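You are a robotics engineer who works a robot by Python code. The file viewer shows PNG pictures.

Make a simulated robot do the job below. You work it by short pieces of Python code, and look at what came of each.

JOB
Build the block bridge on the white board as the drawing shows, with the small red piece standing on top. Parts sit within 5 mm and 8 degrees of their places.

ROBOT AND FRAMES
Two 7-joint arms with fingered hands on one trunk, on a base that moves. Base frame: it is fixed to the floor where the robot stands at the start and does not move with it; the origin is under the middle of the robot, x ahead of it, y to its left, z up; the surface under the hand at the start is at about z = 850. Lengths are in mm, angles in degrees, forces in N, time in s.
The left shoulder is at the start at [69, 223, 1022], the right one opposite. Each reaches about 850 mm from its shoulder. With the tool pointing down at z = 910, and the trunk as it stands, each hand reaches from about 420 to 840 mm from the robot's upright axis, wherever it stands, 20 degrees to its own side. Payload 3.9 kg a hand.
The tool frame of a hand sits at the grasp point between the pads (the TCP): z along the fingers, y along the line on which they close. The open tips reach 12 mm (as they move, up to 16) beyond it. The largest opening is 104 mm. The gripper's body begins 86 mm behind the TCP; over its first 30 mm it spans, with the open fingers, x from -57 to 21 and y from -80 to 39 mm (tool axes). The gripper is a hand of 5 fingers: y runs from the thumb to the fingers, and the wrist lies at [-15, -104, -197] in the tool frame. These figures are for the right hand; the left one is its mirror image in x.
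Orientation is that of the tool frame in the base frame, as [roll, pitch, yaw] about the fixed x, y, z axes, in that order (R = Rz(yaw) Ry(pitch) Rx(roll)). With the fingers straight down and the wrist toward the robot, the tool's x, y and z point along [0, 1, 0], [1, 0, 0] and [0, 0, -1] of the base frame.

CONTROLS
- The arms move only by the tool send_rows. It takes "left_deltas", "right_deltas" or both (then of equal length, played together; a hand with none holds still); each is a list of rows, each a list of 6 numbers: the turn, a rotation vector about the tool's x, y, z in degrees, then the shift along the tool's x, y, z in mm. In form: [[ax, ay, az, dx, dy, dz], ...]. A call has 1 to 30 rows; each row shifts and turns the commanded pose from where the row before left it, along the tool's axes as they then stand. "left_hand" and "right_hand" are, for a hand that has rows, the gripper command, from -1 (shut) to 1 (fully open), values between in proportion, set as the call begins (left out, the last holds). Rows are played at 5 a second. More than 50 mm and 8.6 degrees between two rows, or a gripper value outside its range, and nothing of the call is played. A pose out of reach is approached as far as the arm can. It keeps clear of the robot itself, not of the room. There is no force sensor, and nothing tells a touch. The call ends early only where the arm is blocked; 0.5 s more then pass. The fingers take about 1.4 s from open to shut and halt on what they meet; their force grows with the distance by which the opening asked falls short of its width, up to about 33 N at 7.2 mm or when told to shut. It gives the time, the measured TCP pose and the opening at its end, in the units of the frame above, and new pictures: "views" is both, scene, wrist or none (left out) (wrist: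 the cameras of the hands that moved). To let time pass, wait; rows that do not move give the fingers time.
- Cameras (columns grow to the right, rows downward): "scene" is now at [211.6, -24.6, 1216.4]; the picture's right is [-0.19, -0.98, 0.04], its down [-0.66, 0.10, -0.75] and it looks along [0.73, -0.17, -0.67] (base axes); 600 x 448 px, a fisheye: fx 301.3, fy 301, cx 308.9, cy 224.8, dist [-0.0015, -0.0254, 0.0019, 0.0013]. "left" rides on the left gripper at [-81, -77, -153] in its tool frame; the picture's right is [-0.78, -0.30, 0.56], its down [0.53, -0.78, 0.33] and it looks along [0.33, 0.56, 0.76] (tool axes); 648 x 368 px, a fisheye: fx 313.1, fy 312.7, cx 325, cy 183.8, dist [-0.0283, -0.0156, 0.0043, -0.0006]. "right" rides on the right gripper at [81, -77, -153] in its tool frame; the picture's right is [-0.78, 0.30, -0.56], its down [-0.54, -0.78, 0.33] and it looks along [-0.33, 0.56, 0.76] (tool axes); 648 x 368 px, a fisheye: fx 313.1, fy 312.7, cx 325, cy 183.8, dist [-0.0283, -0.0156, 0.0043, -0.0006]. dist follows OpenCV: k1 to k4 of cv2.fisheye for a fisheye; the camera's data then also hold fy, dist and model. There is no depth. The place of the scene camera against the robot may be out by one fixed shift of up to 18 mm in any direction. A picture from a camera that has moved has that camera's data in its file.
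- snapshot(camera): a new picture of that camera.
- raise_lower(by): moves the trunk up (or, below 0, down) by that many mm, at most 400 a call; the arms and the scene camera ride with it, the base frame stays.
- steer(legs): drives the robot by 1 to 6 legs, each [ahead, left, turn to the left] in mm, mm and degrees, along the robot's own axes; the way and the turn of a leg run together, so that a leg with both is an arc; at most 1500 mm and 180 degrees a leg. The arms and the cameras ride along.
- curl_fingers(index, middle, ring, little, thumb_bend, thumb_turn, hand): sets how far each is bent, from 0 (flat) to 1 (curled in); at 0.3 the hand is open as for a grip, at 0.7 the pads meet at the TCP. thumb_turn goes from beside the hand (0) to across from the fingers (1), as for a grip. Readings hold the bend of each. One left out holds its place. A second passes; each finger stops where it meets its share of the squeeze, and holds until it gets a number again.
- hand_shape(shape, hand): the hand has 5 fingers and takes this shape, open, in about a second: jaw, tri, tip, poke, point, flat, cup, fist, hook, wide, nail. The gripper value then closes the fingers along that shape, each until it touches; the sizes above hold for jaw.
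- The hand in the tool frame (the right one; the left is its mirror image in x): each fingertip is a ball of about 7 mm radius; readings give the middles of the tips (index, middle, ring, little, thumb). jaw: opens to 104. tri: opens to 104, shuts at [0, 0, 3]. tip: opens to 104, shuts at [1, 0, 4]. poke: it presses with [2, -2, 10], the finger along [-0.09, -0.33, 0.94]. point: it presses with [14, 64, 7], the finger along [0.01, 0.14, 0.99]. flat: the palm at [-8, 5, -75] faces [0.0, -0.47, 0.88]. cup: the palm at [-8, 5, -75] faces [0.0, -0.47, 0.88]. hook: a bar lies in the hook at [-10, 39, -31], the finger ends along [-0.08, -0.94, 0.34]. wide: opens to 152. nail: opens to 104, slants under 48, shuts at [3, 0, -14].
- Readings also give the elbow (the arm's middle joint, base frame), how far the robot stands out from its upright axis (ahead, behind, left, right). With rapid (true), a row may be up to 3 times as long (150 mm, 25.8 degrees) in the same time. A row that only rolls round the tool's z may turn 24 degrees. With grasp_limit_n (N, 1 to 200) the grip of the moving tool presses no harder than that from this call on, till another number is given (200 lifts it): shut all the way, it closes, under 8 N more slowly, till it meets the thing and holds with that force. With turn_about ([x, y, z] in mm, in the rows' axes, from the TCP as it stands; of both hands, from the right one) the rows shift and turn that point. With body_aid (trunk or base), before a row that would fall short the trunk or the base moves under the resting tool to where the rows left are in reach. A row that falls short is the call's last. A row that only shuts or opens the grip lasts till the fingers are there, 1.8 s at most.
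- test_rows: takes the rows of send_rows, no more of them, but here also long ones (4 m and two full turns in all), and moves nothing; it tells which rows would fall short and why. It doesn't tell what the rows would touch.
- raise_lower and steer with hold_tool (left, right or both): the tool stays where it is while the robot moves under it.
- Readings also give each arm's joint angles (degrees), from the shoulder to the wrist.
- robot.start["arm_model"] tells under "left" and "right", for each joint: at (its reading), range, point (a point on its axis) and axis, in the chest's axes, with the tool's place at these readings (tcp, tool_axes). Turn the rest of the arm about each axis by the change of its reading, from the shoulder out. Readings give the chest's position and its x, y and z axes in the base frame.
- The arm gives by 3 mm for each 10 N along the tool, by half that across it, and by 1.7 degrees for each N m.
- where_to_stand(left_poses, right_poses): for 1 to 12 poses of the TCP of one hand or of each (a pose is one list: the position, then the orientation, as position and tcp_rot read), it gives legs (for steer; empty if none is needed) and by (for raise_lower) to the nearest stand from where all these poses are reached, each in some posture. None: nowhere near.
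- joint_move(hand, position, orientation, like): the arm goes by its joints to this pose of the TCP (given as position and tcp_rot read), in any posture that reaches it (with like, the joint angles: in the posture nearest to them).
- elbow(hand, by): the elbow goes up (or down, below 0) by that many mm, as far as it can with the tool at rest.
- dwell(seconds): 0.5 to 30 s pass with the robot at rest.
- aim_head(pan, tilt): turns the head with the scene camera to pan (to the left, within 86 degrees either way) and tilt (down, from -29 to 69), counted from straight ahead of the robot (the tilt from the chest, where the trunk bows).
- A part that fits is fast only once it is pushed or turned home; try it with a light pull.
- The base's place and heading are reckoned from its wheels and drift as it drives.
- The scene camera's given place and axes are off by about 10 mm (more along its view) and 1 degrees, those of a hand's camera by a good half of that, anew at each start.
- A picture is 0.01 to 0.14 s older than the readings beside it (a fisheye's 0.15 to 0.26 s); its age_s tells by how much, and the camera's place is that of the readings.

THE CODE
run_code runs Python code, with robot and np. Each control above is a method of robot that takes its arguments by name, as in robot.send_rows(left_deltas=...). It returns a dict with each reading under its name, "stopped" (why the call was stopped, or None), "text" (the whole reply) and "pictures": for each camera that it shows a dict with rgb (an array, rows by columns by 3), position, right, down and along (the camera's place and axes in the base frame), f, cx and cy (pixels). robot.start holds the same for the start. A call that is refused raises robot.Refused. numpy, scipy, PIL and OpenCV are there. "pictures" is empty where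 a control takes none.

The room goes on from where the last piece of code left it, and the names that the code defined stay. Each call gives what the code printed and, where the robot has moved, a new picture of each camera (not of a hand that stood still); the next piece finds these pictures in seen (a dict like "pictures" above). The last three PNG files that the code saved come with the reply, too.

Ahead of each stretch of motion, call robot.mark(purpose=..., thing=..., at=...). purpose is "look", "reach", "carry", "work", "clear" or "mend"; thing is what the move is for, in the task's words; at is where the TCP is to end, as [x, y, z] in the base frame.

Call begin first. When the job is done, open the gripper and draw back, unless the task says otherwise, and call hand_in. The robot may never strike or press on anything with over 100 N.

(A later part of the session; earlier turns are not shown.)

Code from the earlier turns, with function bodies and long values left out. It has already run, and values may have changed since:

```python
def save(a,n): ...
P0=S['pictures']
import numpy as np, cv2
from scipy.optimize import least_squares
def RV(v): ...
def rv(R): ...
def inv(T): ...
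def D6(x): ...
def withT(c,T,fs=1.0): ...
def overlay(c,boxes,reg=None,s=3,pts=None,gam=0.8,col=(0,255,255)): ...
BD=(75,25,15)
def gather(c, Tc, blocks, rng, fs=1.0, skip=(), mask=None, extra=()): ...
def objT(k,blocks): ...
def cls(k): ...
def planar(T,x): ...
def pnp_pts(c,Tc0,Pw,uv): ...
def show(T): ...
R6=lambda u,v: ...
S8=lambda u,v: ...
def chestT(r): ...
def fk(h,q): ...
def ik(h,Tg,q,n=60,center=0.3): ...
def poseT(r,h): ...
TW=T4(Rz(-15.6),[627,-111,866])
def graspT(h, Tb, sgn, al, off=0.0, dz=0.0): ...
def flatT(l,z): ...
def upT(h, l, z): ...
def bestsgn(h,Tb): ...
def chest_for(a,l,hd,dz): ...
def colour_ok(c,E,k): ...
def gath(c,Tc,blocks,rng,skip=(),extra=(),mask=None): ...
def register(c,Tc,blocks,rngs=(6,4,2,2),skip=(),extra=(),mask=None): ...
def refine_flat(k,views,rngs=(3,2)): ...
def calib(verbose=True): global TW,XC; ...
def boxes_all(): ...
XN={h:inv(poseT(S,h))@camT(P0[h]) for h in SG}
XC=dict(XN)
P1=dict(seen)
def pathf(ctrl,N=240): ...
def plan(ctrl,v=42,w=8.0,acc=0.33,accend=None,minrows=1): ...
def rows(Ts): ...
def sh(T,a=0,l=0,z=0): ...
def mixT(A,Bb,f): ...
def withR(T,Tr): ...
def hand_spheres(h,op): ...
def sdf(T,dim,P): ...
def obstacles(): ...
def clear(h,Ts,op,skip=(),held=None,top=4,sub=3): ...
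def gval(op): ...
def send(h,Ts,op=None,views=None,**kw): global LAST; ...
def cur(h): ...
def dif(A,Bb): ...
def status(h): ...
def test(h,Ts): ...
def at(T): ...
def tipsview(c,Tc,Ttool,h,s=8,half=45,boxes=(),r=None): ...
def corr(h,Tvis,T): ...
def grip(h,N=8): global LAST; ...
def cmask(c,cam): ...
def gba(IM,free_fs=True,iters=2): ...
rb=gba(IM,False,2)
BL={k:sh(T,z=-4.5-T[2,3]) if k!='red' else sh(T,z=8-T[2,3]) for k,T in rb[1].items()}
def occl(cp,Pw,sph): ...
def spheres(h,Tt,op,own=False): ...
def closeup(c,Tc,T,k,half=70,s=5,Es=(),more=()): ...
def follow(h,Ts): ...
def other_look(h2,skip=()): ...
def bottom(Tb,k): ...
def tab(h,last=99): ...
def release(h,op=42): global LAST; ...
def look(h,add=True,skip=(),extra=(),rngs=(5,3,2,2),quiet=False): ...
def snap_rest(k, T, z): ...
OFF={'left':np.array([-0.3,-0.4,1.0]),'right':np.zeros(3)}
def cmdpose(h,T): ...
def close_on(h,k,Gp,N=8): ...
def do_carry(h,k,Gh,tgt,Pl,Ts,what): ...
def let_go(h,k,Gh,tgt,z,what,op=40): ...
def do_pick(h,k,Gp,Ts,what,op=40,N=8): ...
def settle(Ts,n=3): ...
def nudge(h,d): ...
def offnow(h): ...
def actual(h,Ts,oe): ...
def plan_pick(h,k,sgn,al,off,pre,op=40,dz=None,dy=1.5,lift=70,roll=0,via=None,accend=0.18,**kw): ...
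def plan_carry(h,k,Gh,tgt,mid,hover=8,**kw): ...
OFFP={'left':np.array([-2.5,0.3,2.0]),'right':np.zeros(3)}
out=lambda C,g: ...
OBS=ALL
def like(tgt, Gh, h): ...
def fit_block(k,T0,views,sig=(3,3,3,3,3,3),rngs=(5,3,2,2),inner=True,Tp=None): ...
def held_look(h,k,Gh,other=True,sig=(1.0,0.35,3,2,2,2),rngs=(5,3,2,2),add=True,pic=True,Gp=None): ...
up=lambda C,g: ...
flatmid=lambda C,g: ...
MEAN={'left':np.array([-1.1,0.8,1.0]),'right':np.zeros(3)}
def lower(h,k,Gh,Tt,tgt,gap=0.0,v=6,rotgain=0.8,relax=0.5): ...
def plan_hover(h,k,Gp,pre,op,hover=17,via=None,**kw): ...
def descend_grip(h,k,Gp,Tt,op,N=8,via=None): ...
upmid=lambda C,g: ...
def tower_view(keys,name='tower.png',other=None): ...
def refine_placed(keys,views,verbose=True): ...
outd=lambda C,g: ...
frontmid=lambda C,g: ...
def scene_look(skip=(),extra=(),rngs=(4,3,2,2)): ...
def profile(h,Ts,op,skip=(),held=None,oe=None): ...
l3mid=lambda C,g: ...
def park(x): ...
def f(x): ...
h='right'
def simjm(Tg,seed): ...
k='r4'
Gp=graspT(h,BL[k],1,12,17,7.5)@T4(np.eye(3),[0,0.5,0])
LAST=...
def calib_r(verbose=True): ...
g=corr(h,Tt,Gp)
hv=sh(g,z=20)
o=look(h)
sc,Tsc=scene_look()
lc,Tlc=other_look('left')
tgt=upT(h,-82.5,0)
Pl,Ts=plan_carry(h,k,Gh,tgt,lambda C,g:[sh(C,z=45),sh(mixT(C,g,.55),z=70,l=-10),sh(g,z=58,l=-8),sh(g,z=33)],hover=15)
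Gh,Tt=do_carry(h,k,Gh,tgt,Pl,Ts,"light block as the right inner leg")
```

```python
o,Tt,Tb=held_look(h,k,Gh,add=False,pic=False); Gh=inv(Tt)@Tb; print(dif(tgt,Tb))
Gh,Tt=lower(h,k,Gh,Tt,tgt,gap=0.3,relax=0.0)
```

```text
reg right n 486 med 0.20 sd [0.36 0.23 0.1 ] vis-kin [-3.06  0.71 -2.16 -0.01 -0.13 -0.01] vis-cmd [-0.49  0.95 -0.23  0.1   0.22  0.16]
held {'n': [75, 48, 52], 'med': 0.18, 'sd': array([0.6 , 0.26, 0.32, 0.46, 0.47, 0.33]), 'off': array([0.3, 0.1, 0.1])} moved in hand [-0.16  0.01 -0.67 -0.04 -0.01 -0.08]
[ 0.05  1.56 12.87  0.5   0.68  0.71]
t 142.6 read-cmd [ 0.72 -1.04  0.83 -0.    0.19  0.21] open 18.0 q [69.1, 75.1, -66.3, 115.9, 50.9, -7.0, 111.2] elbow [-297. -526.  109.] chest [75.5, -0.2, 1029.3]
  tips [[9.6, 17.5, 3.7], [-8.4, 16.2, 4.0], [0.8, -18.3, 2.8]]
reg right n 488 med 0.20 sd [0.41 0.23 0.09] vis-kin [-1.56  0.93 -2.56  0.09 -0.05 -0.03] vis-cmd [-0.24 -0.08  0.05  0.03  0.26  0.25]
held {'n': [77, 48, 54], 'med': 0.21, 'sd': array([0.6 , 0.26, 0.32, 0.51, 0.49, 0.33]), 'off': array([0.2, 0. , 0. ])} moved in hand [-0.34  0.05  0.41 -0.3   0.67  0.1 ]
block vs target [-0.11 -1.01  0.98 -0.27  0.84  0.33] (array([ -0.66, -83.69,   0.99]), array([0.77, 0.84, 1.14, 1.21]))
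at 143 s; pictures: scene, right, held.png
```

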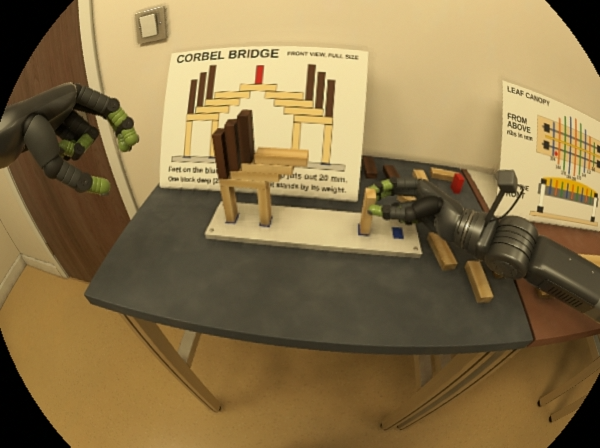

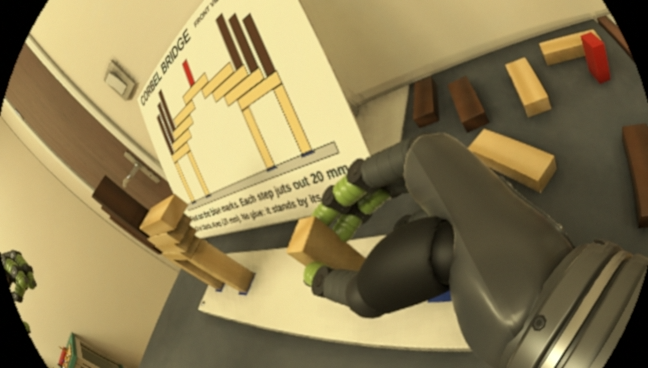

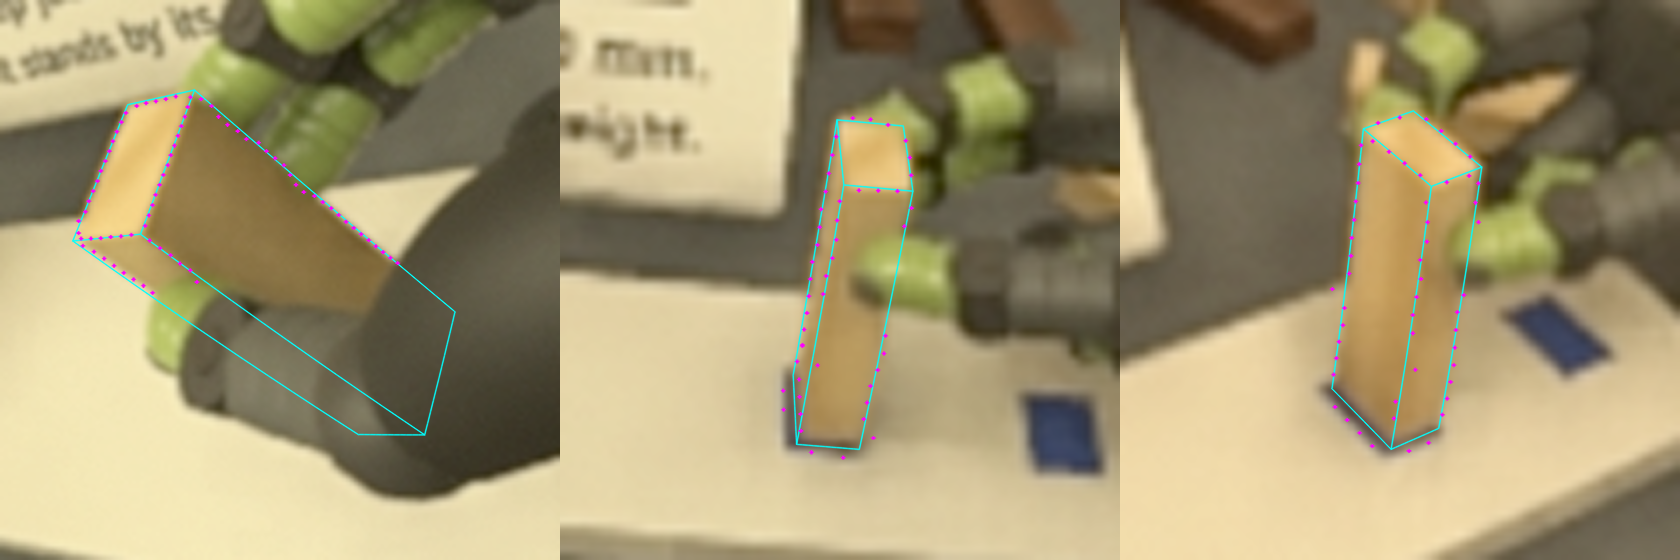

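```python
let_go(h,k,Gh,tgt,0,"right inner leg",op=42)
k='r2'
OFF['right']=np.array([1.0,1.3,0.5])
outr=lambda C,g:[sh(C,l=-30,z=8),sh(mixT(C,g,.3),l=-30,z=45)]
Gp,Ts=plan_pick(h,k,1,12,17,outr,op=41,dz=7.3,dy=1.0)
```

```text
t 144.3 read-cmd [ 0.72 -1.04  0.83 -0.    0.19  0.21] open 42.0 q [69.1, 75.1, -66.3, 115.9, 50.9, -7.0, 111.2] elbow [-297. -526.  109.] chest [75.5, -0.2, 1029.2]
  tips [[9.7, 27.6, 4.2], [-8.9, 29.1, 3.9], [-0.8, -28.6, 3.1]]
reg right n 487 med 0.19 sd [0.4  0.23 0.09] vis-kin [-1.66  0.81 -2.41  0.06 -0.04 -0.06] vis-cmd [-0.33 -0.22  0.06  0.    0.27  0.22]
held {'n': [92, 40, 49], 'med': 0.18, 'sd': array([0.55, 0.26, 0.32, 0.48, 0.47, 0.34]), 'off': array([0.4, 0. , 0.1])} moved in hand [ 0.1  -1.64 -1.49  0.22 -0.57  0.15]
FREE block vs target [-0.1  -2.8  -0.51 -0.09  0.28  0.46] (array([ -0.29, -85.36,  -0.5 ]), array([-0.58, -0.56, -0.45, -0.43]))
r2 rows 21 grasp [-110.  -274.3    2.8 -180.    12.  -176.9] 
 clear [(2.7, 'table', 'idx', 1.0), (5.7, 'r4', 'thumb', 0.0), (6.0, 'r2', 'thumb', 1.0), (16.5, 'board', 'lit', 0.0), (19.4, 'r1', 'body', 0.0), (23.6, 'r3', 'thumb', 1.0)] 
 every row is in reach (array([ 134.,   93., -114.,  117.,  -63.,   68.,  120.]), np.float64(0.0), array([-372., -561.,  154.]), array([-132., -381.,  198.]))
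at 144 s; pictures: scene, right, held.png
```

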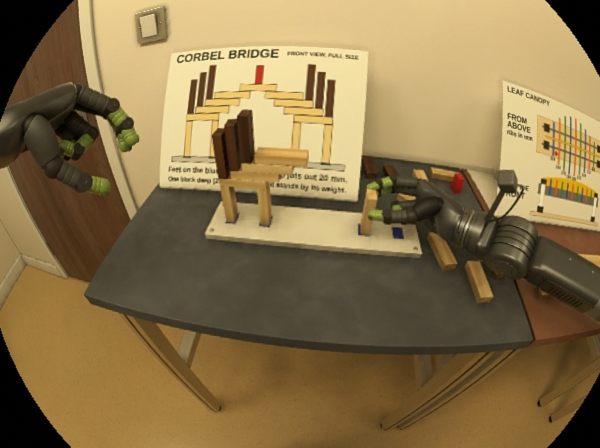

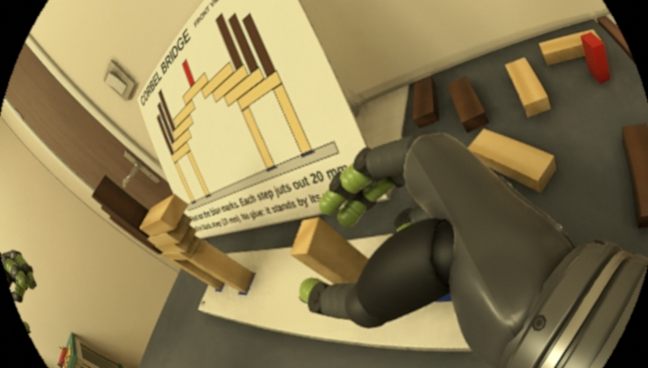

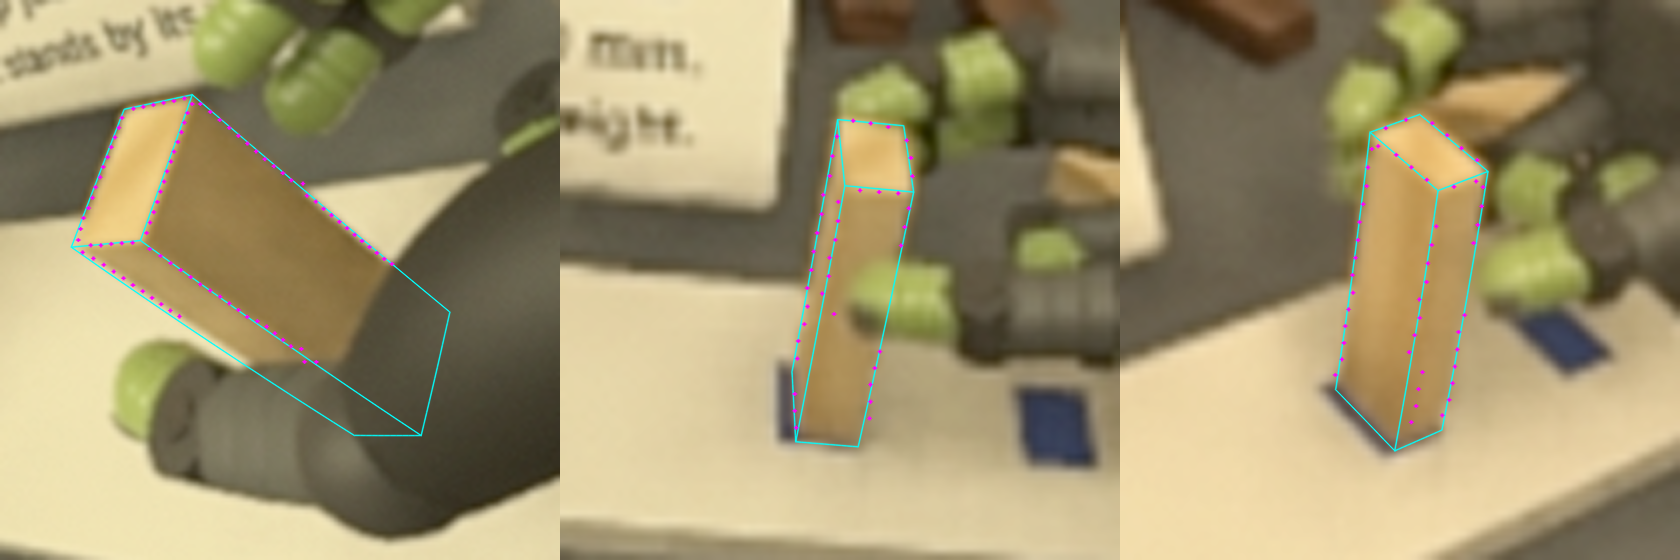

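```python
Fl=graspT(h,flatT(-112.5,110),1,0,0,6)
def branch_test(Ts):
    A=[Ts[i] for i in np.linspace(0,len(Ts)-1,min(len(Ts),22)).round().astype(int)]
    A=A+[mixT(sh(A[-1],z=60),Fl,f) for f in np.linspace(0,1,8)]
    return robot.test_rows(right_deltas=rows(A))['text']
print(branch_test(Ts))
print(robot.test_rows(right_deltas=rows(Ts))['text'])
```

```text
every row is in reach
right fingertips at the last pose, as now bent (base frame): [[627.0, -216.0, 982.0], [624.0, -234.0, 982.0], [586.0, -240.0, 1043.0], [581.0, -250.0, 1049.0], [570.0, -210.0, 983.0]]
every row is in reach
right fingertips at the last pose, as now bent (base frame): [[446.0, -316.0, 859.0], [463.0, -319.0, 863.0], [458.0, -354.0, 926.0], [467.0, -358.0, 934.0], [442.0, -373.0, 862.0]]
at 144 s; pictures: scene
```

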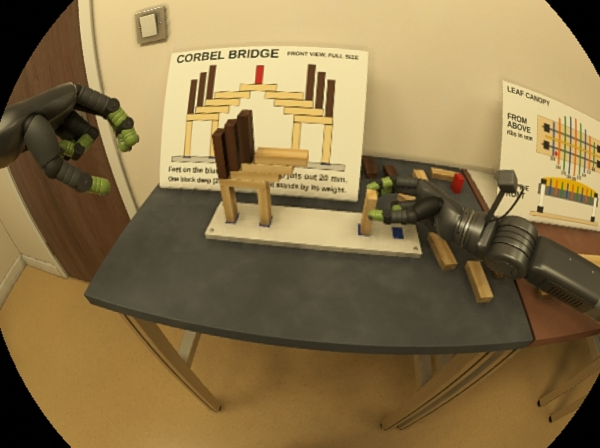

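```python
o=look(h,add=False,quiet=True); sc,Tsc=scene_look(); lc,Tlc=other_look('left')
FARV=[(o['c'],o['Tv'])]+[(P1['right'],rb[0][4]),(P0['right'],rb[0][1]),(P1['scene'],rb[0][3]),(lc,Tlc)]
for kk in ['d4','d5','d6','r5','r6','r7','red']:
    T,n=refine_flat(kk,FARV); print(kk,dif(BL[kk],T)[[0,1,5]],n,show(T)); BL[kk]=T
save(overlay(withT(o['c'],o['Tv']),boxes_all(),(400,10,648,210),6),'a.png')
Gh=do_pick(h,k,Gp,Ts,"light block for the right outer leg",op=41)
tgt=upT(h,-142.5,-0.3)
OFFP['right']=np.array([-0.4,0.4,0.0])
Pl,Ts=plan_carry(h,k,Gh,tgt,lambda C,g:[sh(C,z=45),sh(mixT(C,g,.55),z=70,l=-10),sh(g,z=50,l=-8),sh(g,z=25)])
```

```text
d4 [-0.11  0.33 -0.55] 133 [  51.  -299.2   -4.5    0.     0.   170.9]
d5 [-0.04 -0.17  0.06] 147 [ 188.8 -157.9   -4.5    0.     0.  -168.8]
d6 [ 0.19 -0.05 -0.13] 113 [ 219.4 -107.    -4.5    0.     0.  -176.6]
r5 [ 0.11 -0.07  0.21] 174 [  97.3 -193.    -4.5    0.     0.  -132.9]
r6 [0.07 0.1  0.05] 147 [ 184.4 -225.6   -4.5    0.     0.  -176. ]
r7 [-0.06  0.19 -0.22] 107 [ 226.1 -295.6   -4.5    0.     0.   -94.2]
red [ 0.74 -0.9  -0.58] 65 [ 170.  -307.7    8.     0.     0.     9.9]
read vs grasp [ 0.8  -3.04  1.02  0.08  0.3   0.01]
t 151.4 read-cmd [ 1.92 -1.81  1.23  0.08  0.31  0.01] open 19.4 q [142.4, 93.1, -120.7, 117.5, -63.6, 68.7, 121.2] elbow [-371. -562.  147.] chest [75.3, -0.4, 1026.7]
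  tips [[8.7, 15.9, 4.3], [-8.7, 16.9, 3.4], [-0.3, -18.6, 2.5]]
reg right n 227 med 0.22 sd [0.42 1.08 0.86] vis-kin [-0.75  1.28 -0.46  0.13 -0.01 -0.04] vis-cmd [ 1.62  0.61  0.74  0.03  0.26 -0.02]
tool vs grasp [ 0.62 -0.68  0.24  0.03  0.26 -0.02]
{'n': [67], 'med': 0.23, 'sd': array([0.37, 0.1 , 0.33, 0.26, 0.24, 0.29]), 'off': array([0.])} block moved [ 1.34 -0.49 -0.07 -0.07 -0.02  0.58] 
 in hand [-15.8  -0.8  11.1 180.   11.7  -0.6] tips on block [[25.2, -17.0, 1.7], [8.3, -17.8, 6.1], [17.1, 17.6, 5.2]]
rows 20 place [   1.  -150.1   54.9 -177.   -78.3   87. ] 
 clear [(7.7, 'board', 'held', 1.0), (19.3, 'r1', 'lit', 1.0), (19.7, 'table', 'held', 1.0), (21.2, 'r1', 'held', 0.0), (26.3, 'board', 'lit', 1.0), (28.8, 'table', 'idx', 0.0), (31.9, 'r3', 'held', 0.0)] 
 at place [(11.5, 'r1', 'lit', 1.0), (19.4, 'board', 'lit', 1.0), (25.0, 'table', 'lit', 1.0)] 
 every row is in reach (array([ 111.,   83., -113.,  113.,   21.,    7.,  147.]), np.float64(0.0), array([-324., -543.,  158.]), array([-103., -346.,   89.]))
at 151 s; pictures: scene, right, a.png, grip.png
```

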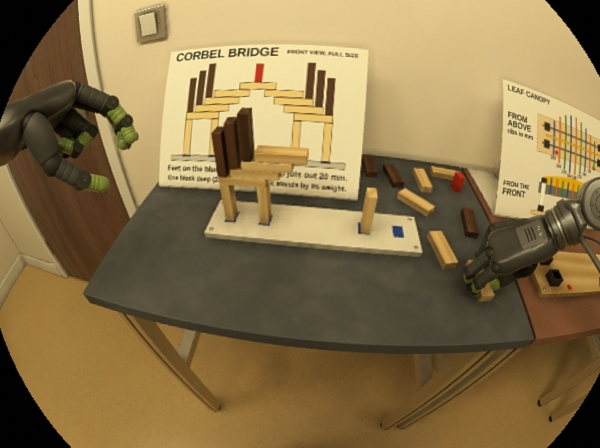

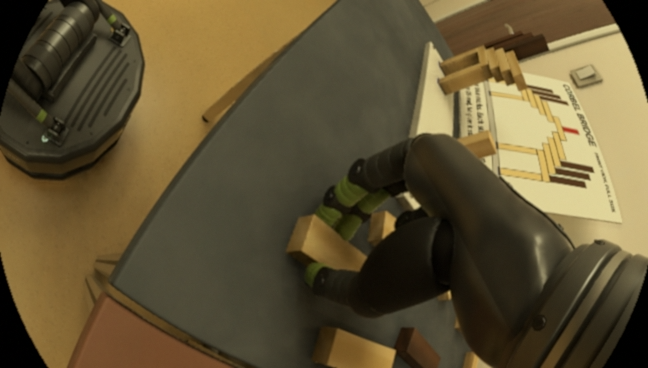

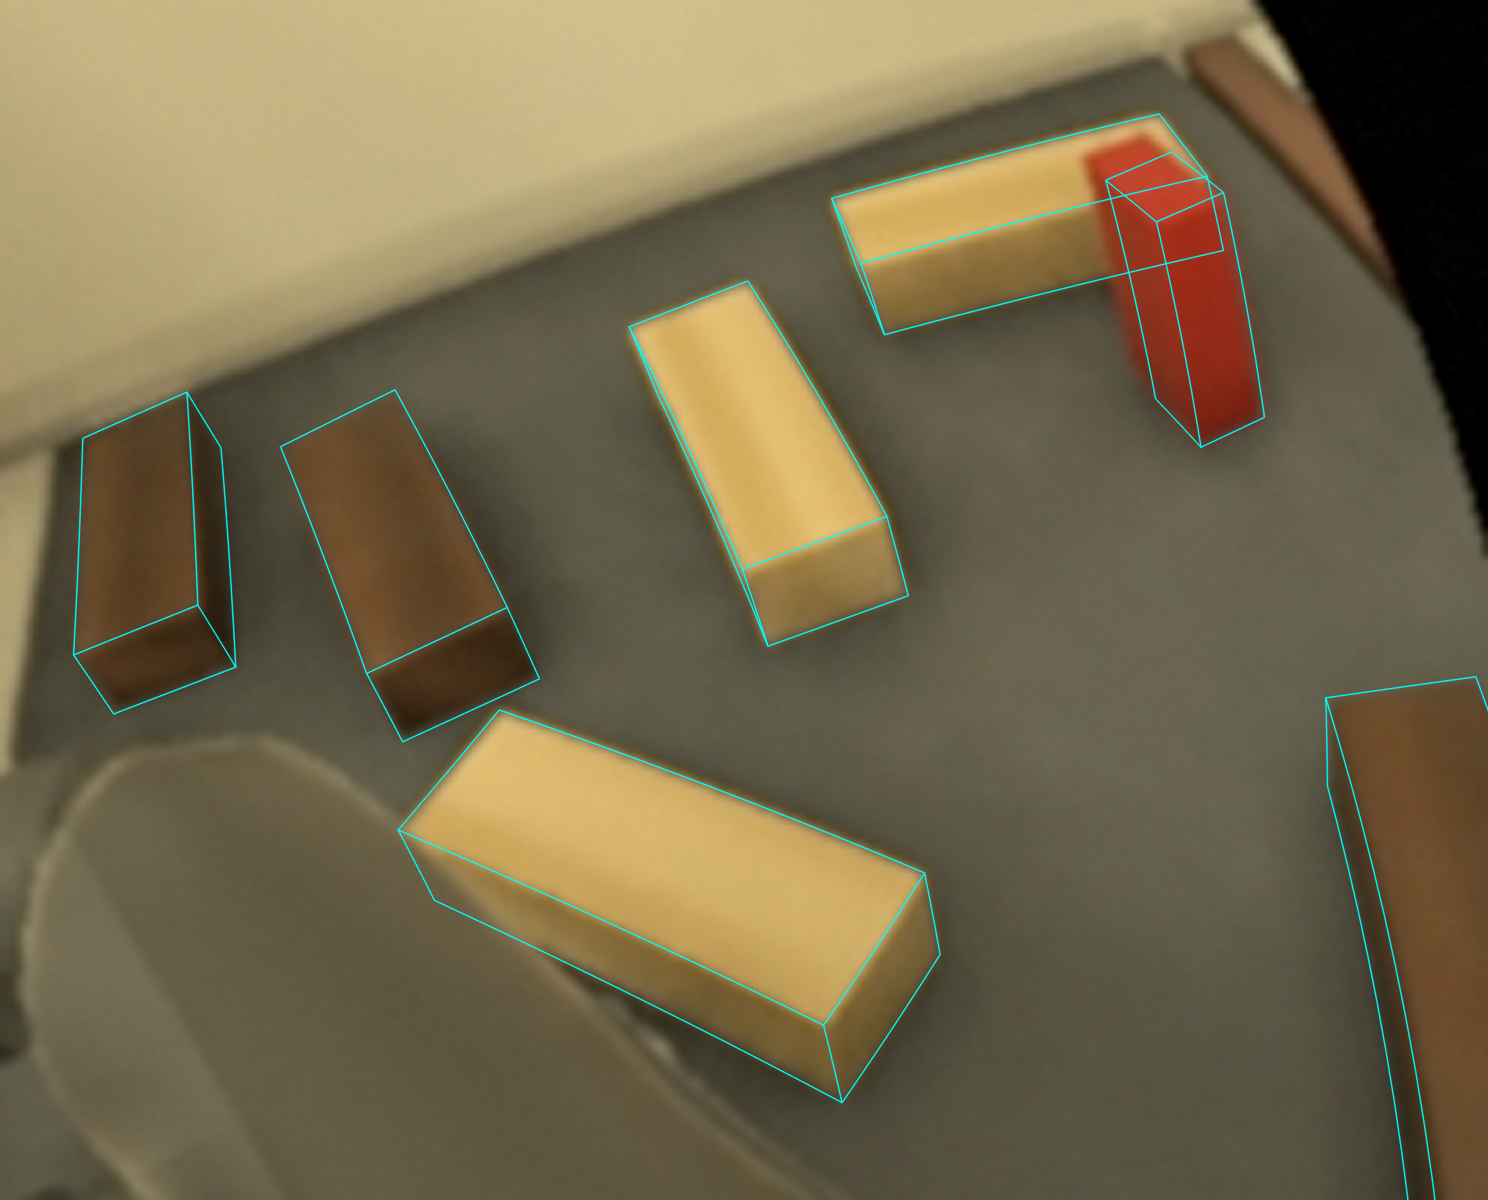

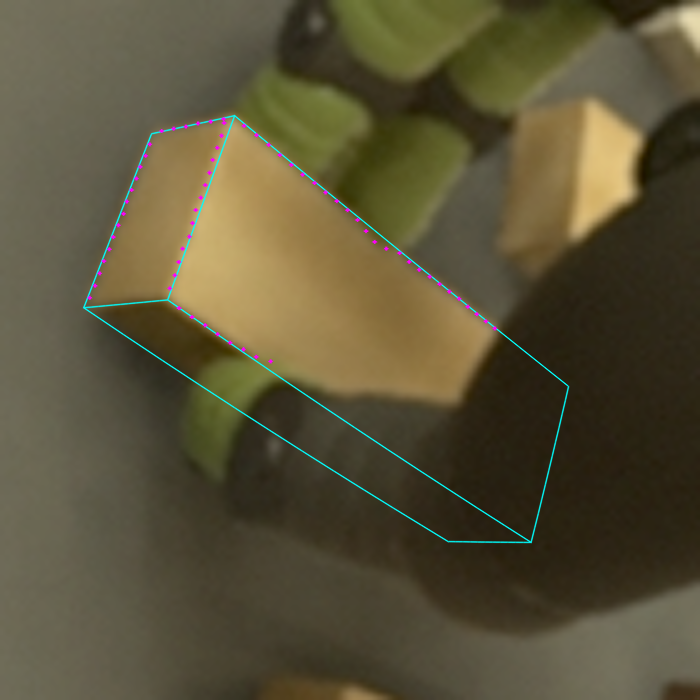

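```python
RD=(25,15,40); BL['red']=planar(BL['red'],[5,1,0])
for _ in range(2): BL['red'],n=refine_flat('red',FARV)
print(show(BL['red']),n)
save(overlay(withT(*FARV[0]),boxes_all(),(540,15,640,105),9),'a.png')
Gh,Tt=do_carry(h,k,Gh,tgt,Pl,Ts,"light block as the right outer leg"); print(show(Gh))
```

```text
[ 174.8 -307.2    8.     0.     0.     6.6] 96
t 156.1 read-cmd [-0.54 -0.04  1.   -0.06 -0.08 -0.06] open 21.2 q [109.2, 83.0, -111.5, 113.0, 24.0, 7.0, 143.3] elbow [-320. -541.  161.] chest [73.8, -0.4, 1032.0]
  tips [[8.5, 16.5, 3.8], [-9.3, 16.4, 3.7], [-0.3, -18.6, 2.5]]
reg right n 488 med 0.26 sd [0.19 0.26 0.11] vis-kin [-1.5   0.44  0.36 -0.01 -0.13  0.06] vis-cmd [-0.15  2.04  0.68 -0.08  0.01 -0.04]
held {'n': [80, 49, 53], 'med': 0.21, 'sd': array([0.64, 0.26, 0.31, 0.48, 0.46, 0.36]), 'off': array([0.3, 0.1, 0. ])} moved in hand [-0.5  -0.66  0.39  0.26  0.43  1.48]
block vs target [-0.25  0.95  9.06  0.18  0.43  1.44] (array([  -0.53, -141.44,    8.76]), array([8.64, 8.69, 8.83, 8.88]))
[ -15.6   -1.3   10.3 -178.4   12.    -0.2]
at 156 s; pictures: scene, right, a.png, held.png
```

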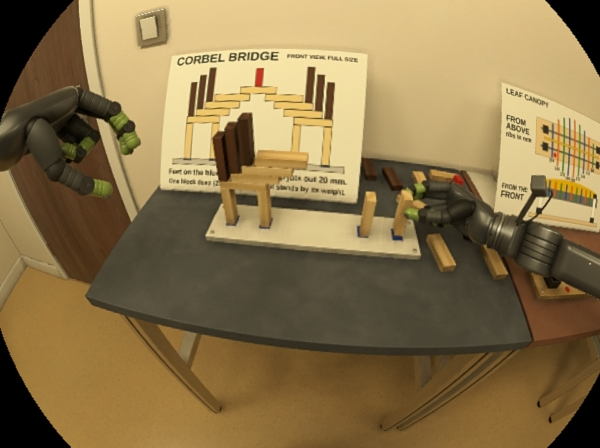

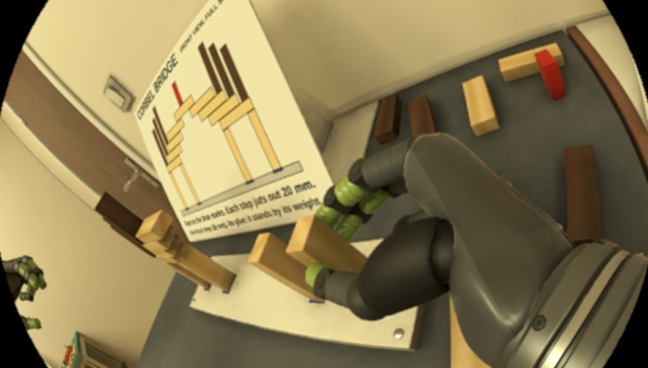

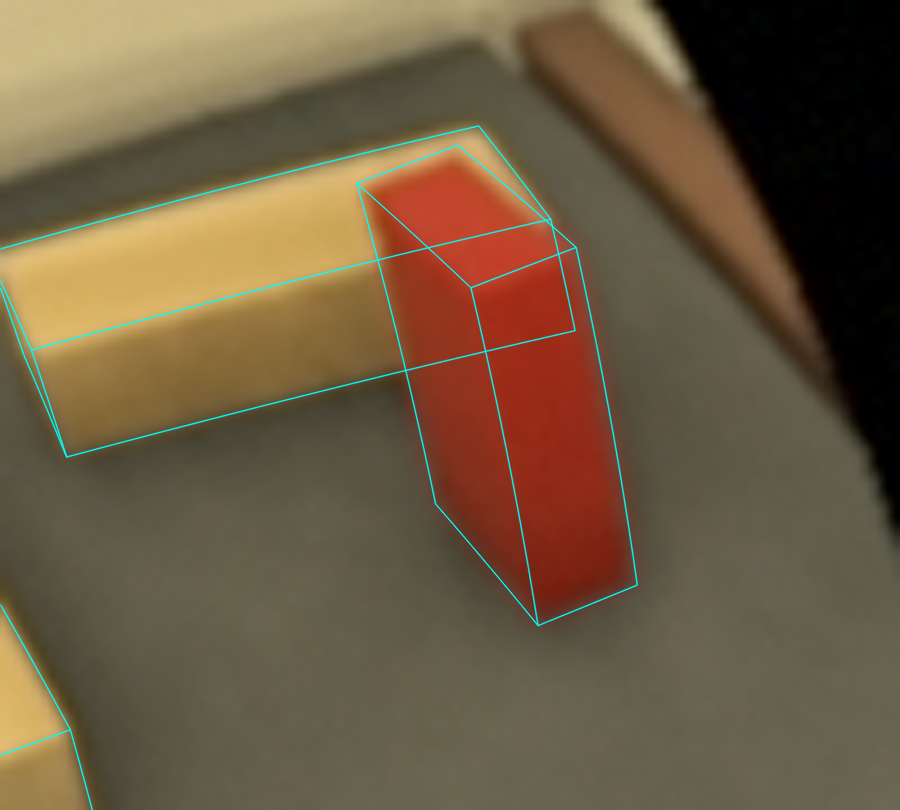

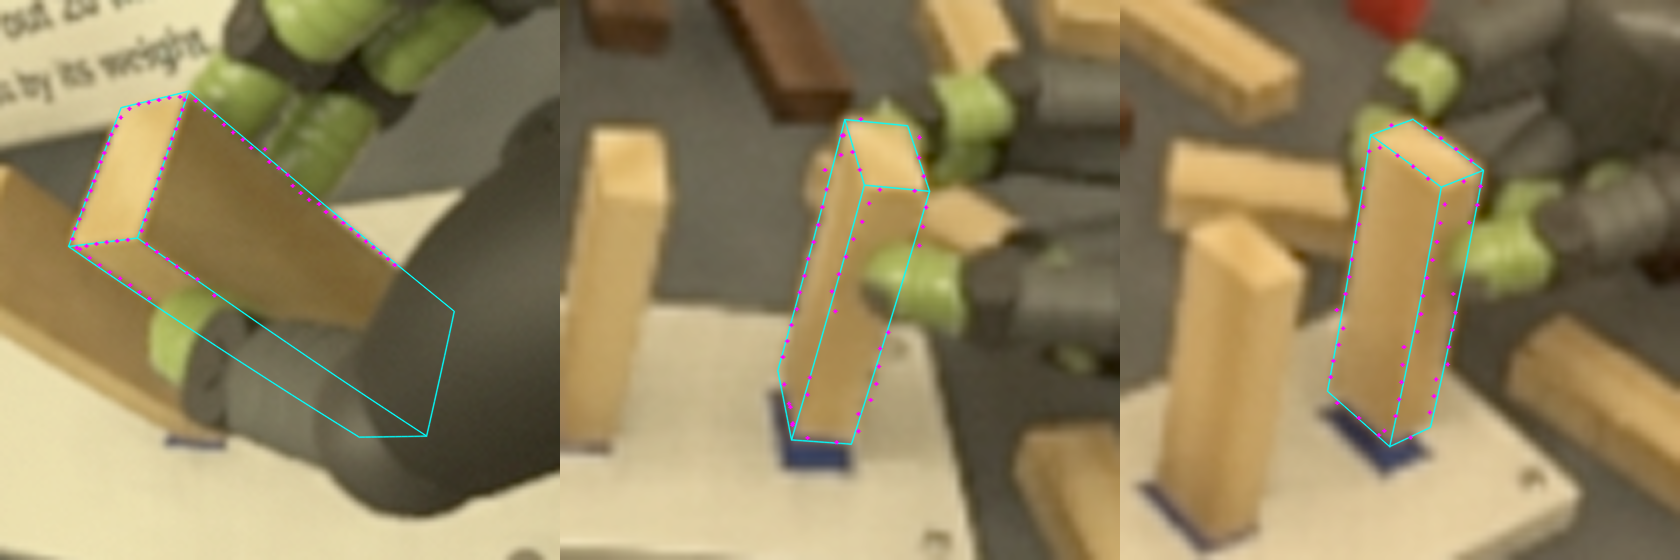

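```python
MEAN['right']=np.array([-0.2,0.6,0.3])
Gh,Tt=lower(h,k,Gh,Tt,tgt,gap=-0.5,relax=0.5)
```

```text
t 157.8 read-cmd [ 0.58 -0.23  2.24  0.17 -0.    0.12] open 21.3 q [97.5, 83.2, -100.9, 113.1, 33.9, 6.3, 131.6] elbow [-324. -542.  156.] chest [73.4, -0.3, 1032.0]
  tips [[8.5, 16.5, 3.8], [-9.3, 16.4, 3.7], [-0.3, -18.6, 2.5]]
reg right n 496 med 0.28 sd [0.2 0.3 0.1] vis-kin [-1.16  0.34 -0.67  0.01 -0.1   0.01] vis-cmd [ 0.18  1.5   0.42  0.17 -0.02  0.14]
held {'n': [81, 41, 46], 'med': 0.19, 'sd': array([0.61, 0.26, 0.32, 0.52, 0.47, 0.36]), 'off': array([0.3, 0. , 0.1])} moved in hand [ 0.01  0.07  0.34  0.09  0.13 -0.35]
block vs target [ 0.35  0.33 -0.2   0.37  0.19  0.12] (array([   0.22, -141.93,   -0.5 ]), array([-0.59, -0.51, -0.49, -0.41]))
at 158 s; pictures: scene, right, held.png
```

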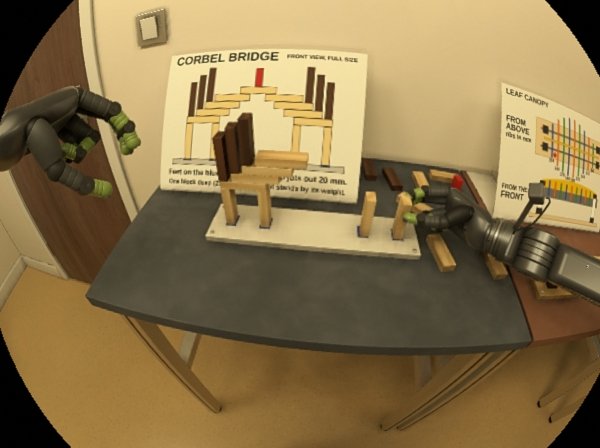

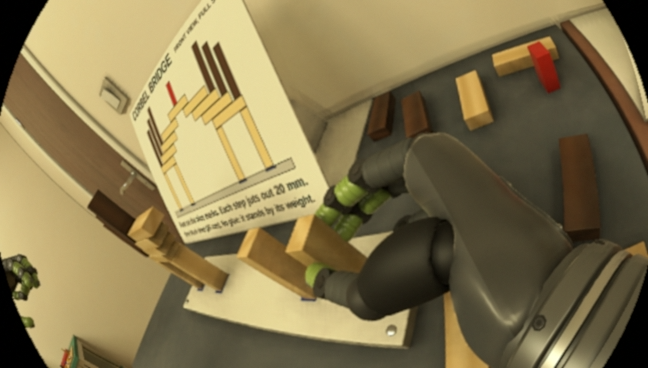

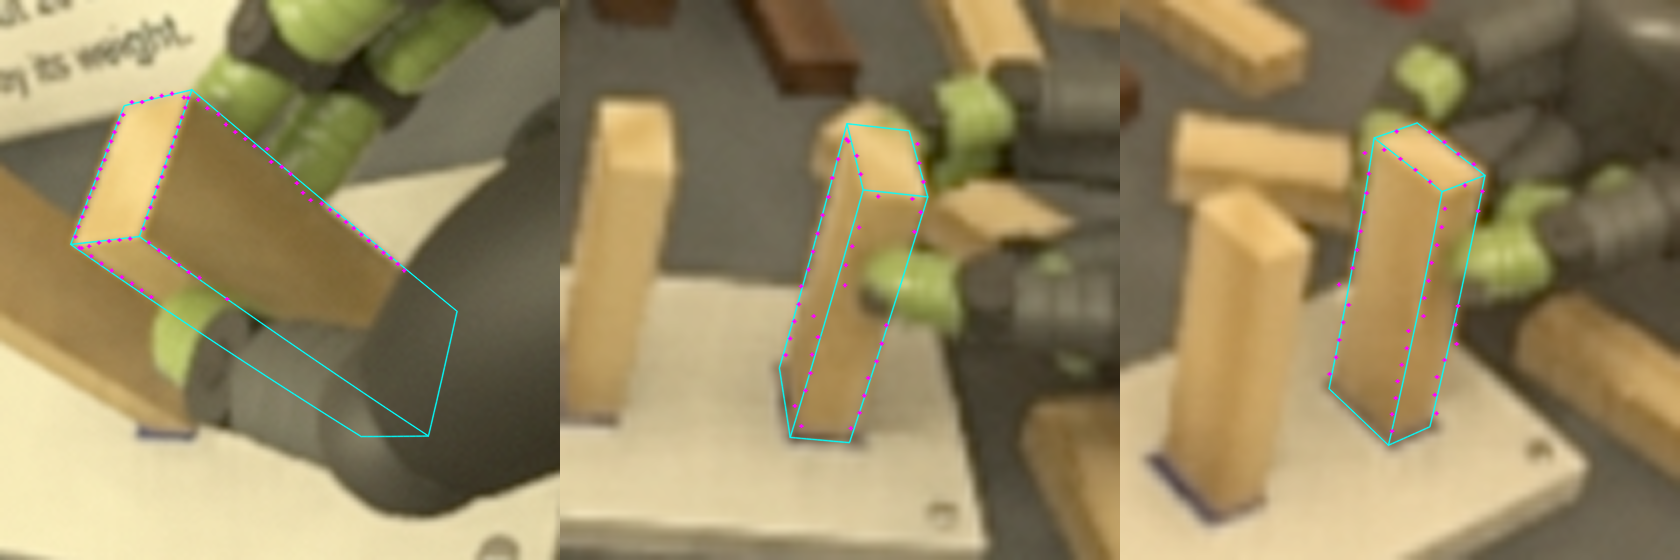

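```python
let_go(h,k,Gh,tgt,0,"right outer leg",op=42)
k='r5'
def followv(h,Ts,n=8,c=0.05,sub=1):
    q=np.array(LAST[h+'_joint angles']);ch=inv(TW)@chestT(LAST);o=[]
    for a,b in zip(Ts[:-1],Ts[1:]):
        for f in np.arange(1,sub+1)/sub: q,e,m,ps=ik(h,inv(ch)@mixT(a,b,f),q,n,c)
        o.append(q[4:].round().astype(int).tolist())
    return o
Gp=graspT(h,BL[k],-1,0,0,6.5); print(show(Gp))
for name,pre in [('up',lambda C,g:[sh(C,l=-30,z=10),sh(C,l=-45,z=90),sh(mixT(C,g,.5),l=-55,z=120)]),('low',lambda C,g:[sh(C,l=-30,z=8),sh(mixT(C,g,.3),l=-60,z=60)])]:
    Gp,Ts=plan_pick(h,k,-1,0,0,pre,op=41,dz=6.6,dy=1.0,lift=90)
    print(name,followv(h,Ts,8,0.05)); print(followv(h,Ts,1,0,4)[-1],followv(h,Ts,7,0.3,2)[-1]); profile(h,Ts,41,['table',k],oe=OFF[h])
```

```text
t 159.5 read-cmd [ 0.61 -0.33  1.74  0.17 -0.    0.12] open 41.6 q [97.5, 83.2, -100.9, 113.2, 34.0, 6.2, 131.6] elbow [-324. -542.  156.] chest [73.8, -0.4, 1032.0]
  tips [[9.7, 28.2, 4.7], [-9.1, 27.8, 3.8], [0.0, -29.4, 2.4]]
reg right n 495 med 0.26 sd [0.2  0.3  0.11] vis-kin [-1.15  0.39 -0.7   0.01 -0.07  0.02] vis-cmd [ 0.29  1.4  -0.14  0.14  0.03  0.13]
held {'n': [102, 39, 50], 'med': 0.17, 'sd': array([0.53, 0.26, 0.31, 0.49, 0.45, 0.36]), 'off': array([0.5, 0.1, 0.1])} moved in hand [ 0.18  0.3   0.42 -0.03 -0.14  0.08]
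FREE block vs target [ 0.62  0.52 -0.34  0.31  0.1   0.19] (array([   0.56, -141.78,   -0.64]), array([-0.7 , -0.66, -0.62, -0.58]))
[  97.3 -193.     2.   180.     0.    47.1]
r5 rows 18 grasp [  98.1 -193.6    2.1  180.     0.    47.1] 
 clear [(3.6, 'table', 'idx', 1.0), (5.9, 'r2', 'thumb', 0.02), (6.0, 'r5', 'thumb', 1.0), (10.2, 'r1', 'lit', 0.0), (13.4, 'r6', 'idx', 1.0), (17.8, 'board', 'lit', 0.0)] 
 right hand would fall short: row 3, 4, 5, 6, 7, 8, 9, 10, 11, 12, 13, 14 (row 3: joint 3, 7 at its end (1 is at the shoulder); short by 15.0 mm and 1.0 degrees; another posture of the arm reaches the last pose; with body_aid the robot looks for a place from which the rows are in reach) (array([ 170.,   -5., -147.,  133.,   22.,   17.,  172.]), np.float64(736.9), array([-348., -174.,  459.]), array([-272.,  -37.,  199.]))
up [[30, 7, 136], [15, 9, 152], [-7, 11, 172], [-35, 14, 172], [-48, 17, 172], [-47, 14, 172], [11, 2, 172], [14, 10, 172], [11, 11, 172], [12, 13, 172], [11, 17, 172], [11, 19, 172], [12, 22, 172], [14, 22, 172], [17, 21, 172], [19, 19, 172], [21, 17, 172], [22, 17, 172]]
[21, 17, 172] [21, 18, 172]
['6r2', '6r2', '16r2', '35r2', '63r2', '74r2', '80r2', '81r2', '79r2', '75r2', '70r2', '65r2', '60r2', '55r2', '46r2', '31r6', '20r6', '15r6', '13r6']
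r5 rows 17 grasp [  98.1 -193.6    2.1  180.     0.    47.1] 
 clear [(3.6, 'table', 'idx', 1.0), (5.8, 'r2', 'thumb', 0.02), (6.0, 'r5', 'thumb', 1.0), (10.2, 'r1', 'lit', 0.0), (13.4, 'r6', 'idx', 1.0), (17.8, 'board', 'lit', 0.0)] 
 right hand would fall short: row 3, 4, 5, 6, 7, 8, 9, 10, 11, 12, 13 (row 3: joint 3, 7 at its end (1 is at the shoulder); short by 14.0 mm and 5.0 degrees; another posture of the arm reaches the last pose; with body_aid the robot looks for a place from which the rows are in reach) (array([ 127.,   38., -124.,   85.,   75.,  -82.,  104.]), np.float64(0.0), array([-179., -361.,  270.]), array([  10., -135.,  199.]))
low [[30, 7, 136], [8, 7, 160], [-12, 6, 172], [-34, 7, 172], [-36, 5, 172], [14, -2, 166], [95, -19, 92], [85, -45, 98], [85, -53, 99], [85, -61, 100], [85, -68, 101], [85, -74, 101], [83, -79, 101], [81, -81, 102], [78, -81, 103], [77, -81, 104], [75, -82, 104]]
[90, -67, 106] [21, 18, 172]
['6r2', '6r2', '15r2', '27r2', '35r2', '41r2', '44r2', '45r2', '45r2', '46r2', '47r2', '48r2', '48r2', '45r2', '30r6', '20r6', '15r6', '13r6']
at 160 s; pictures: scene, right, held.png
```

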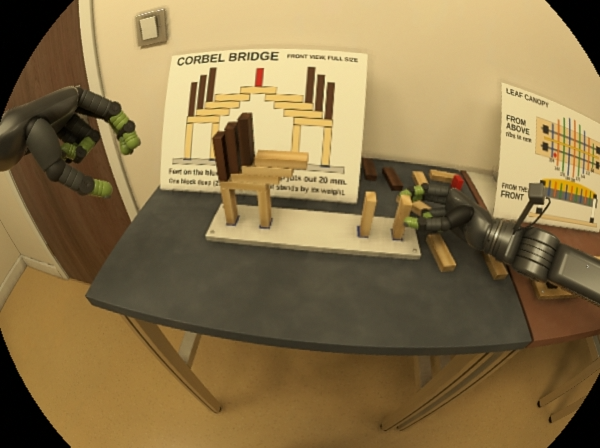

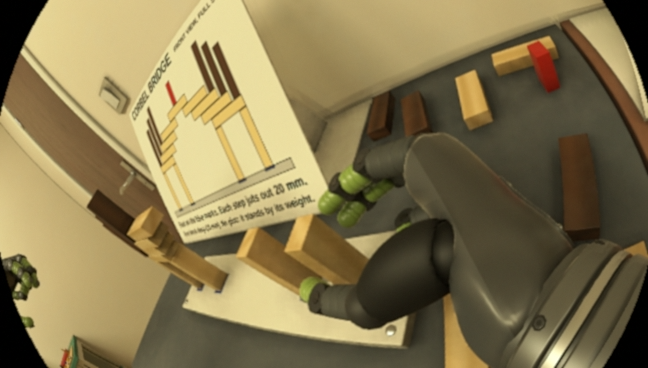

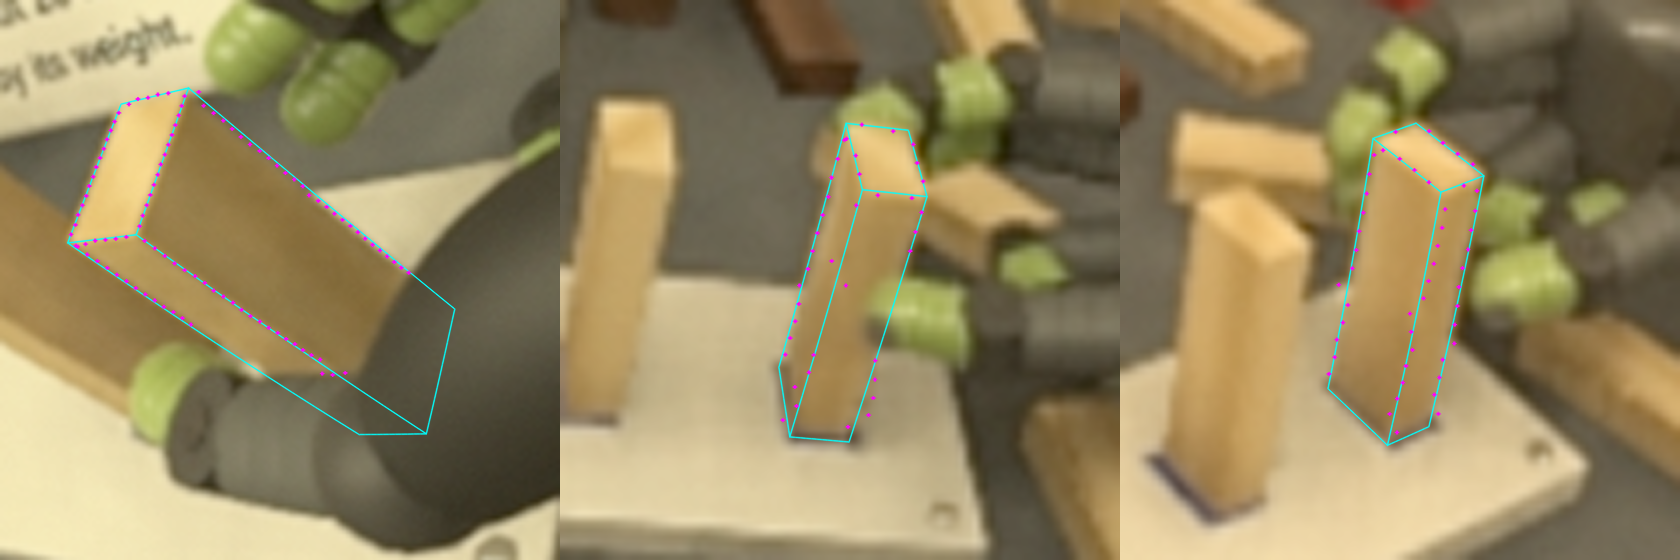

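```python
ch=inv(TW)@chestT(LAST); q0=np.array(LAST[h+'_joint angles']); C=cur(h)
F0=ch@fk(h,q0)[0]; E=inv(F0)@C
def FKc(q): return ch@fk(h,q)[0]@E
def wp(dp,w,qs):
    f=lambda x:np.r_[FKc(np.r_[x,w])[:3,3]-(C[:3,3]+dp),(x-qs[:4])*0.02]
    q=np.r_[least_squares(f,qs[:4]).x,w]; return q,FKc(q)
qa,A=wp([0,-28,8],[38,-3,127],q0); qb,Bq=wp([0,-55,45],[50,-22,117],qa)
print(qa.round(),dif(C,A),qb.round(),dif(C,Bq))
pre=lambda C,g:[A,Bq,sh(mixT(Bq,g,.6),l=-35,z=75)]
Gp,Ts=plan_pick(h,k,-1,0,0,pre,op=41,dz=6.6,dy=1.0,lift=85,acc=0.2)
print(followv(h,Ts,8,0.05)); print(followv(h,Ts,1,0,4)[-1],followv(h,Ts,7,0.3,2)[-1]); profile(h,Ts,41,['table',k],oe=OFF[h])
```

```text
[ 99.  88. -99. 118.  38.  -3. 127.] [  0.   -28.     8.    -3.97  -0.1   -6.97] [105.  93. -94. 125.  50. -22. 117.] [  0.   -55.    45.   -10.78   0.43 -16.2 ]
r5 rows 18 grasp [  98.1 -193.6    2.1  180.     0.    47.1] 
 clear [(3.6, 'table', 'mid', 1.0), (5.8, 'r2', 'thumb', 0.06), (6.0, 'r5', 'thumb', 1.0), (10.2, 'r1', 'lit', 0.0), (13.4, 'r6', 'idx', 1.0), (17.8, 'board', 'lit', 0.0)] 
 every row is in reach (array([ 120.,   41., -112.,   85.,   69.,  -89.,  102.]), np.float64(0.0), array([-174., -372.,  238.]), array([  10., -135.,  199.]))
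[[34, 5, 131], [34, 3, 132], [41, -2, 124], [52, -11, 114], [57, -23, 109], [62, -35, 106], [65, -46, 105], [67, -56, 103], [69, -64, 102], [70, -72, 101], [72, -78, 100], [72, -84, 99], [73, -88, 98], [73, -90, 98], [71, -90, 100], [70, -89, 101], [69, -89, 102], [69, -88, 102]]
[71, -86, 103] [67, -90, 102]
['6r2', '6r2', '7r2', '14r2', '23r2', '34r2', '44r2', '51r2', '56r2', '59r2', '61r2', '60r2', '59r2', '55r2', '47r2', '32r6', '20r6', '15r6', '13r6']
at 160 s; pictures: scene
```

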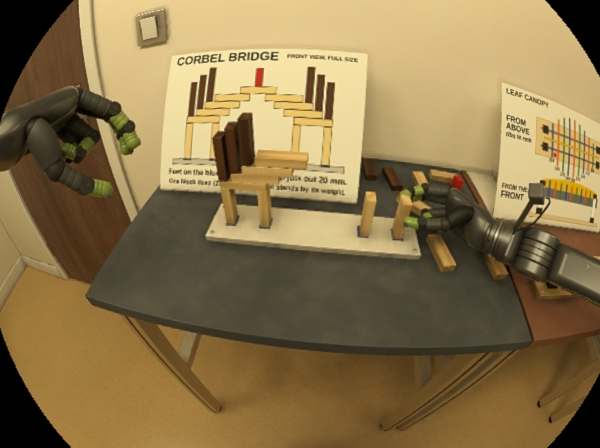

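```python
Gh=do_pick(h,k,Gp,Ts,"light block for the right lintel",op=41)
tgt=like(sh(flatT(-112.8,74.5),a=0.1),Gh,h)
OFFP['right']=np.array([-0.2,0.6,0.0])
Pl,Ts=plan_carry(h,k,Gh,tgt,lambda C,g:[sh(C,z=60),sh(mixT(C,g,.25),z=105),sh(g,z=55,a=8,l=-8),sh(g,z=25)])
profile(h,Ts,25,[k,'table'],(Gh,BD))
```

```text
read vs grasp [-0.91  0.47  1.82  0.14  0.01  0.17]
t 165.8 read-cmd [0.12 1.68 2.12 0.14 0.01 0.17] open 20.5 q [128.4, 38.5, -122.8, 85.9, 75.0, -83.6, 103.9] elbow [-176. -365.  267.] chest [77.1, 1.7, 1026.6]
  tips [[8.6, 15.6, 4.0], [-8.2, 16.1, 3.9], [-0.3, -21.0, 3.1]]
reg right n 327 med 0.15 sd [0.35 0.21 0.15] vis-kin [-3.39  2.6   3.69  0.33 -0.01  0.24] vis-cmd [-0.67  3.2   2.62  0.39 -0.03  0.21]
tool vs grasp [-1.67  1.9   2.12  0.39 -0.02  0.21]
{'n': [41], 'med': 0.79, 'sd': array([0.4 , 0.1 , 0.63, 0.34, 0.29, 0.3 ]), 'off': array([0.])} block moved [-1.87  0.33 -0.03  0.03  0.03 -5.01] 
 in hand [  -1.3   -0.     8.7 -179.8    0.3 -174.8] tips on block [[-11.3, 14.7, 4.7], [5.4, 16.7, 4.8], [0.9, -20.9, 5.7]]
rows 12 place [   0.1 -111.5   90.8 -179.8   -0.3   95.2] 
 clear [(7.5, 'r2', 'held', 1.0), (7.5, 'r4', 'held', 1.0), (16.0, 'r4', 'idx', 1.0), (19.6, 'r2', 'mid', 1.0), (25.6, 'd5', 'held', 0.0), (25.7, 'table', 'held', 0.0), (31.7, 'table', 'mid', 0.0)] 
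 at place [(13.2, 'r4', 'idx', 1.0), (18.1, 'r2', 'mid', 1.0), (80.1, 'board', 'mid', 1.0)] 
 every row is in reach (array([ 136.,   49., -107.,  108.,   79.,  -78.,   70.]), np.float64(0.0), array([-214., -418.,  278.]), array([-102., -137.,  296.]))
['21r6', '22d5', '26d5', '45r2', '49r2', '47r2', '46r2', '46r2', '47r2', '42r2', '26r2', '13r2', '8r2']
at 166 s; pictures: scene, right, grip.png
```

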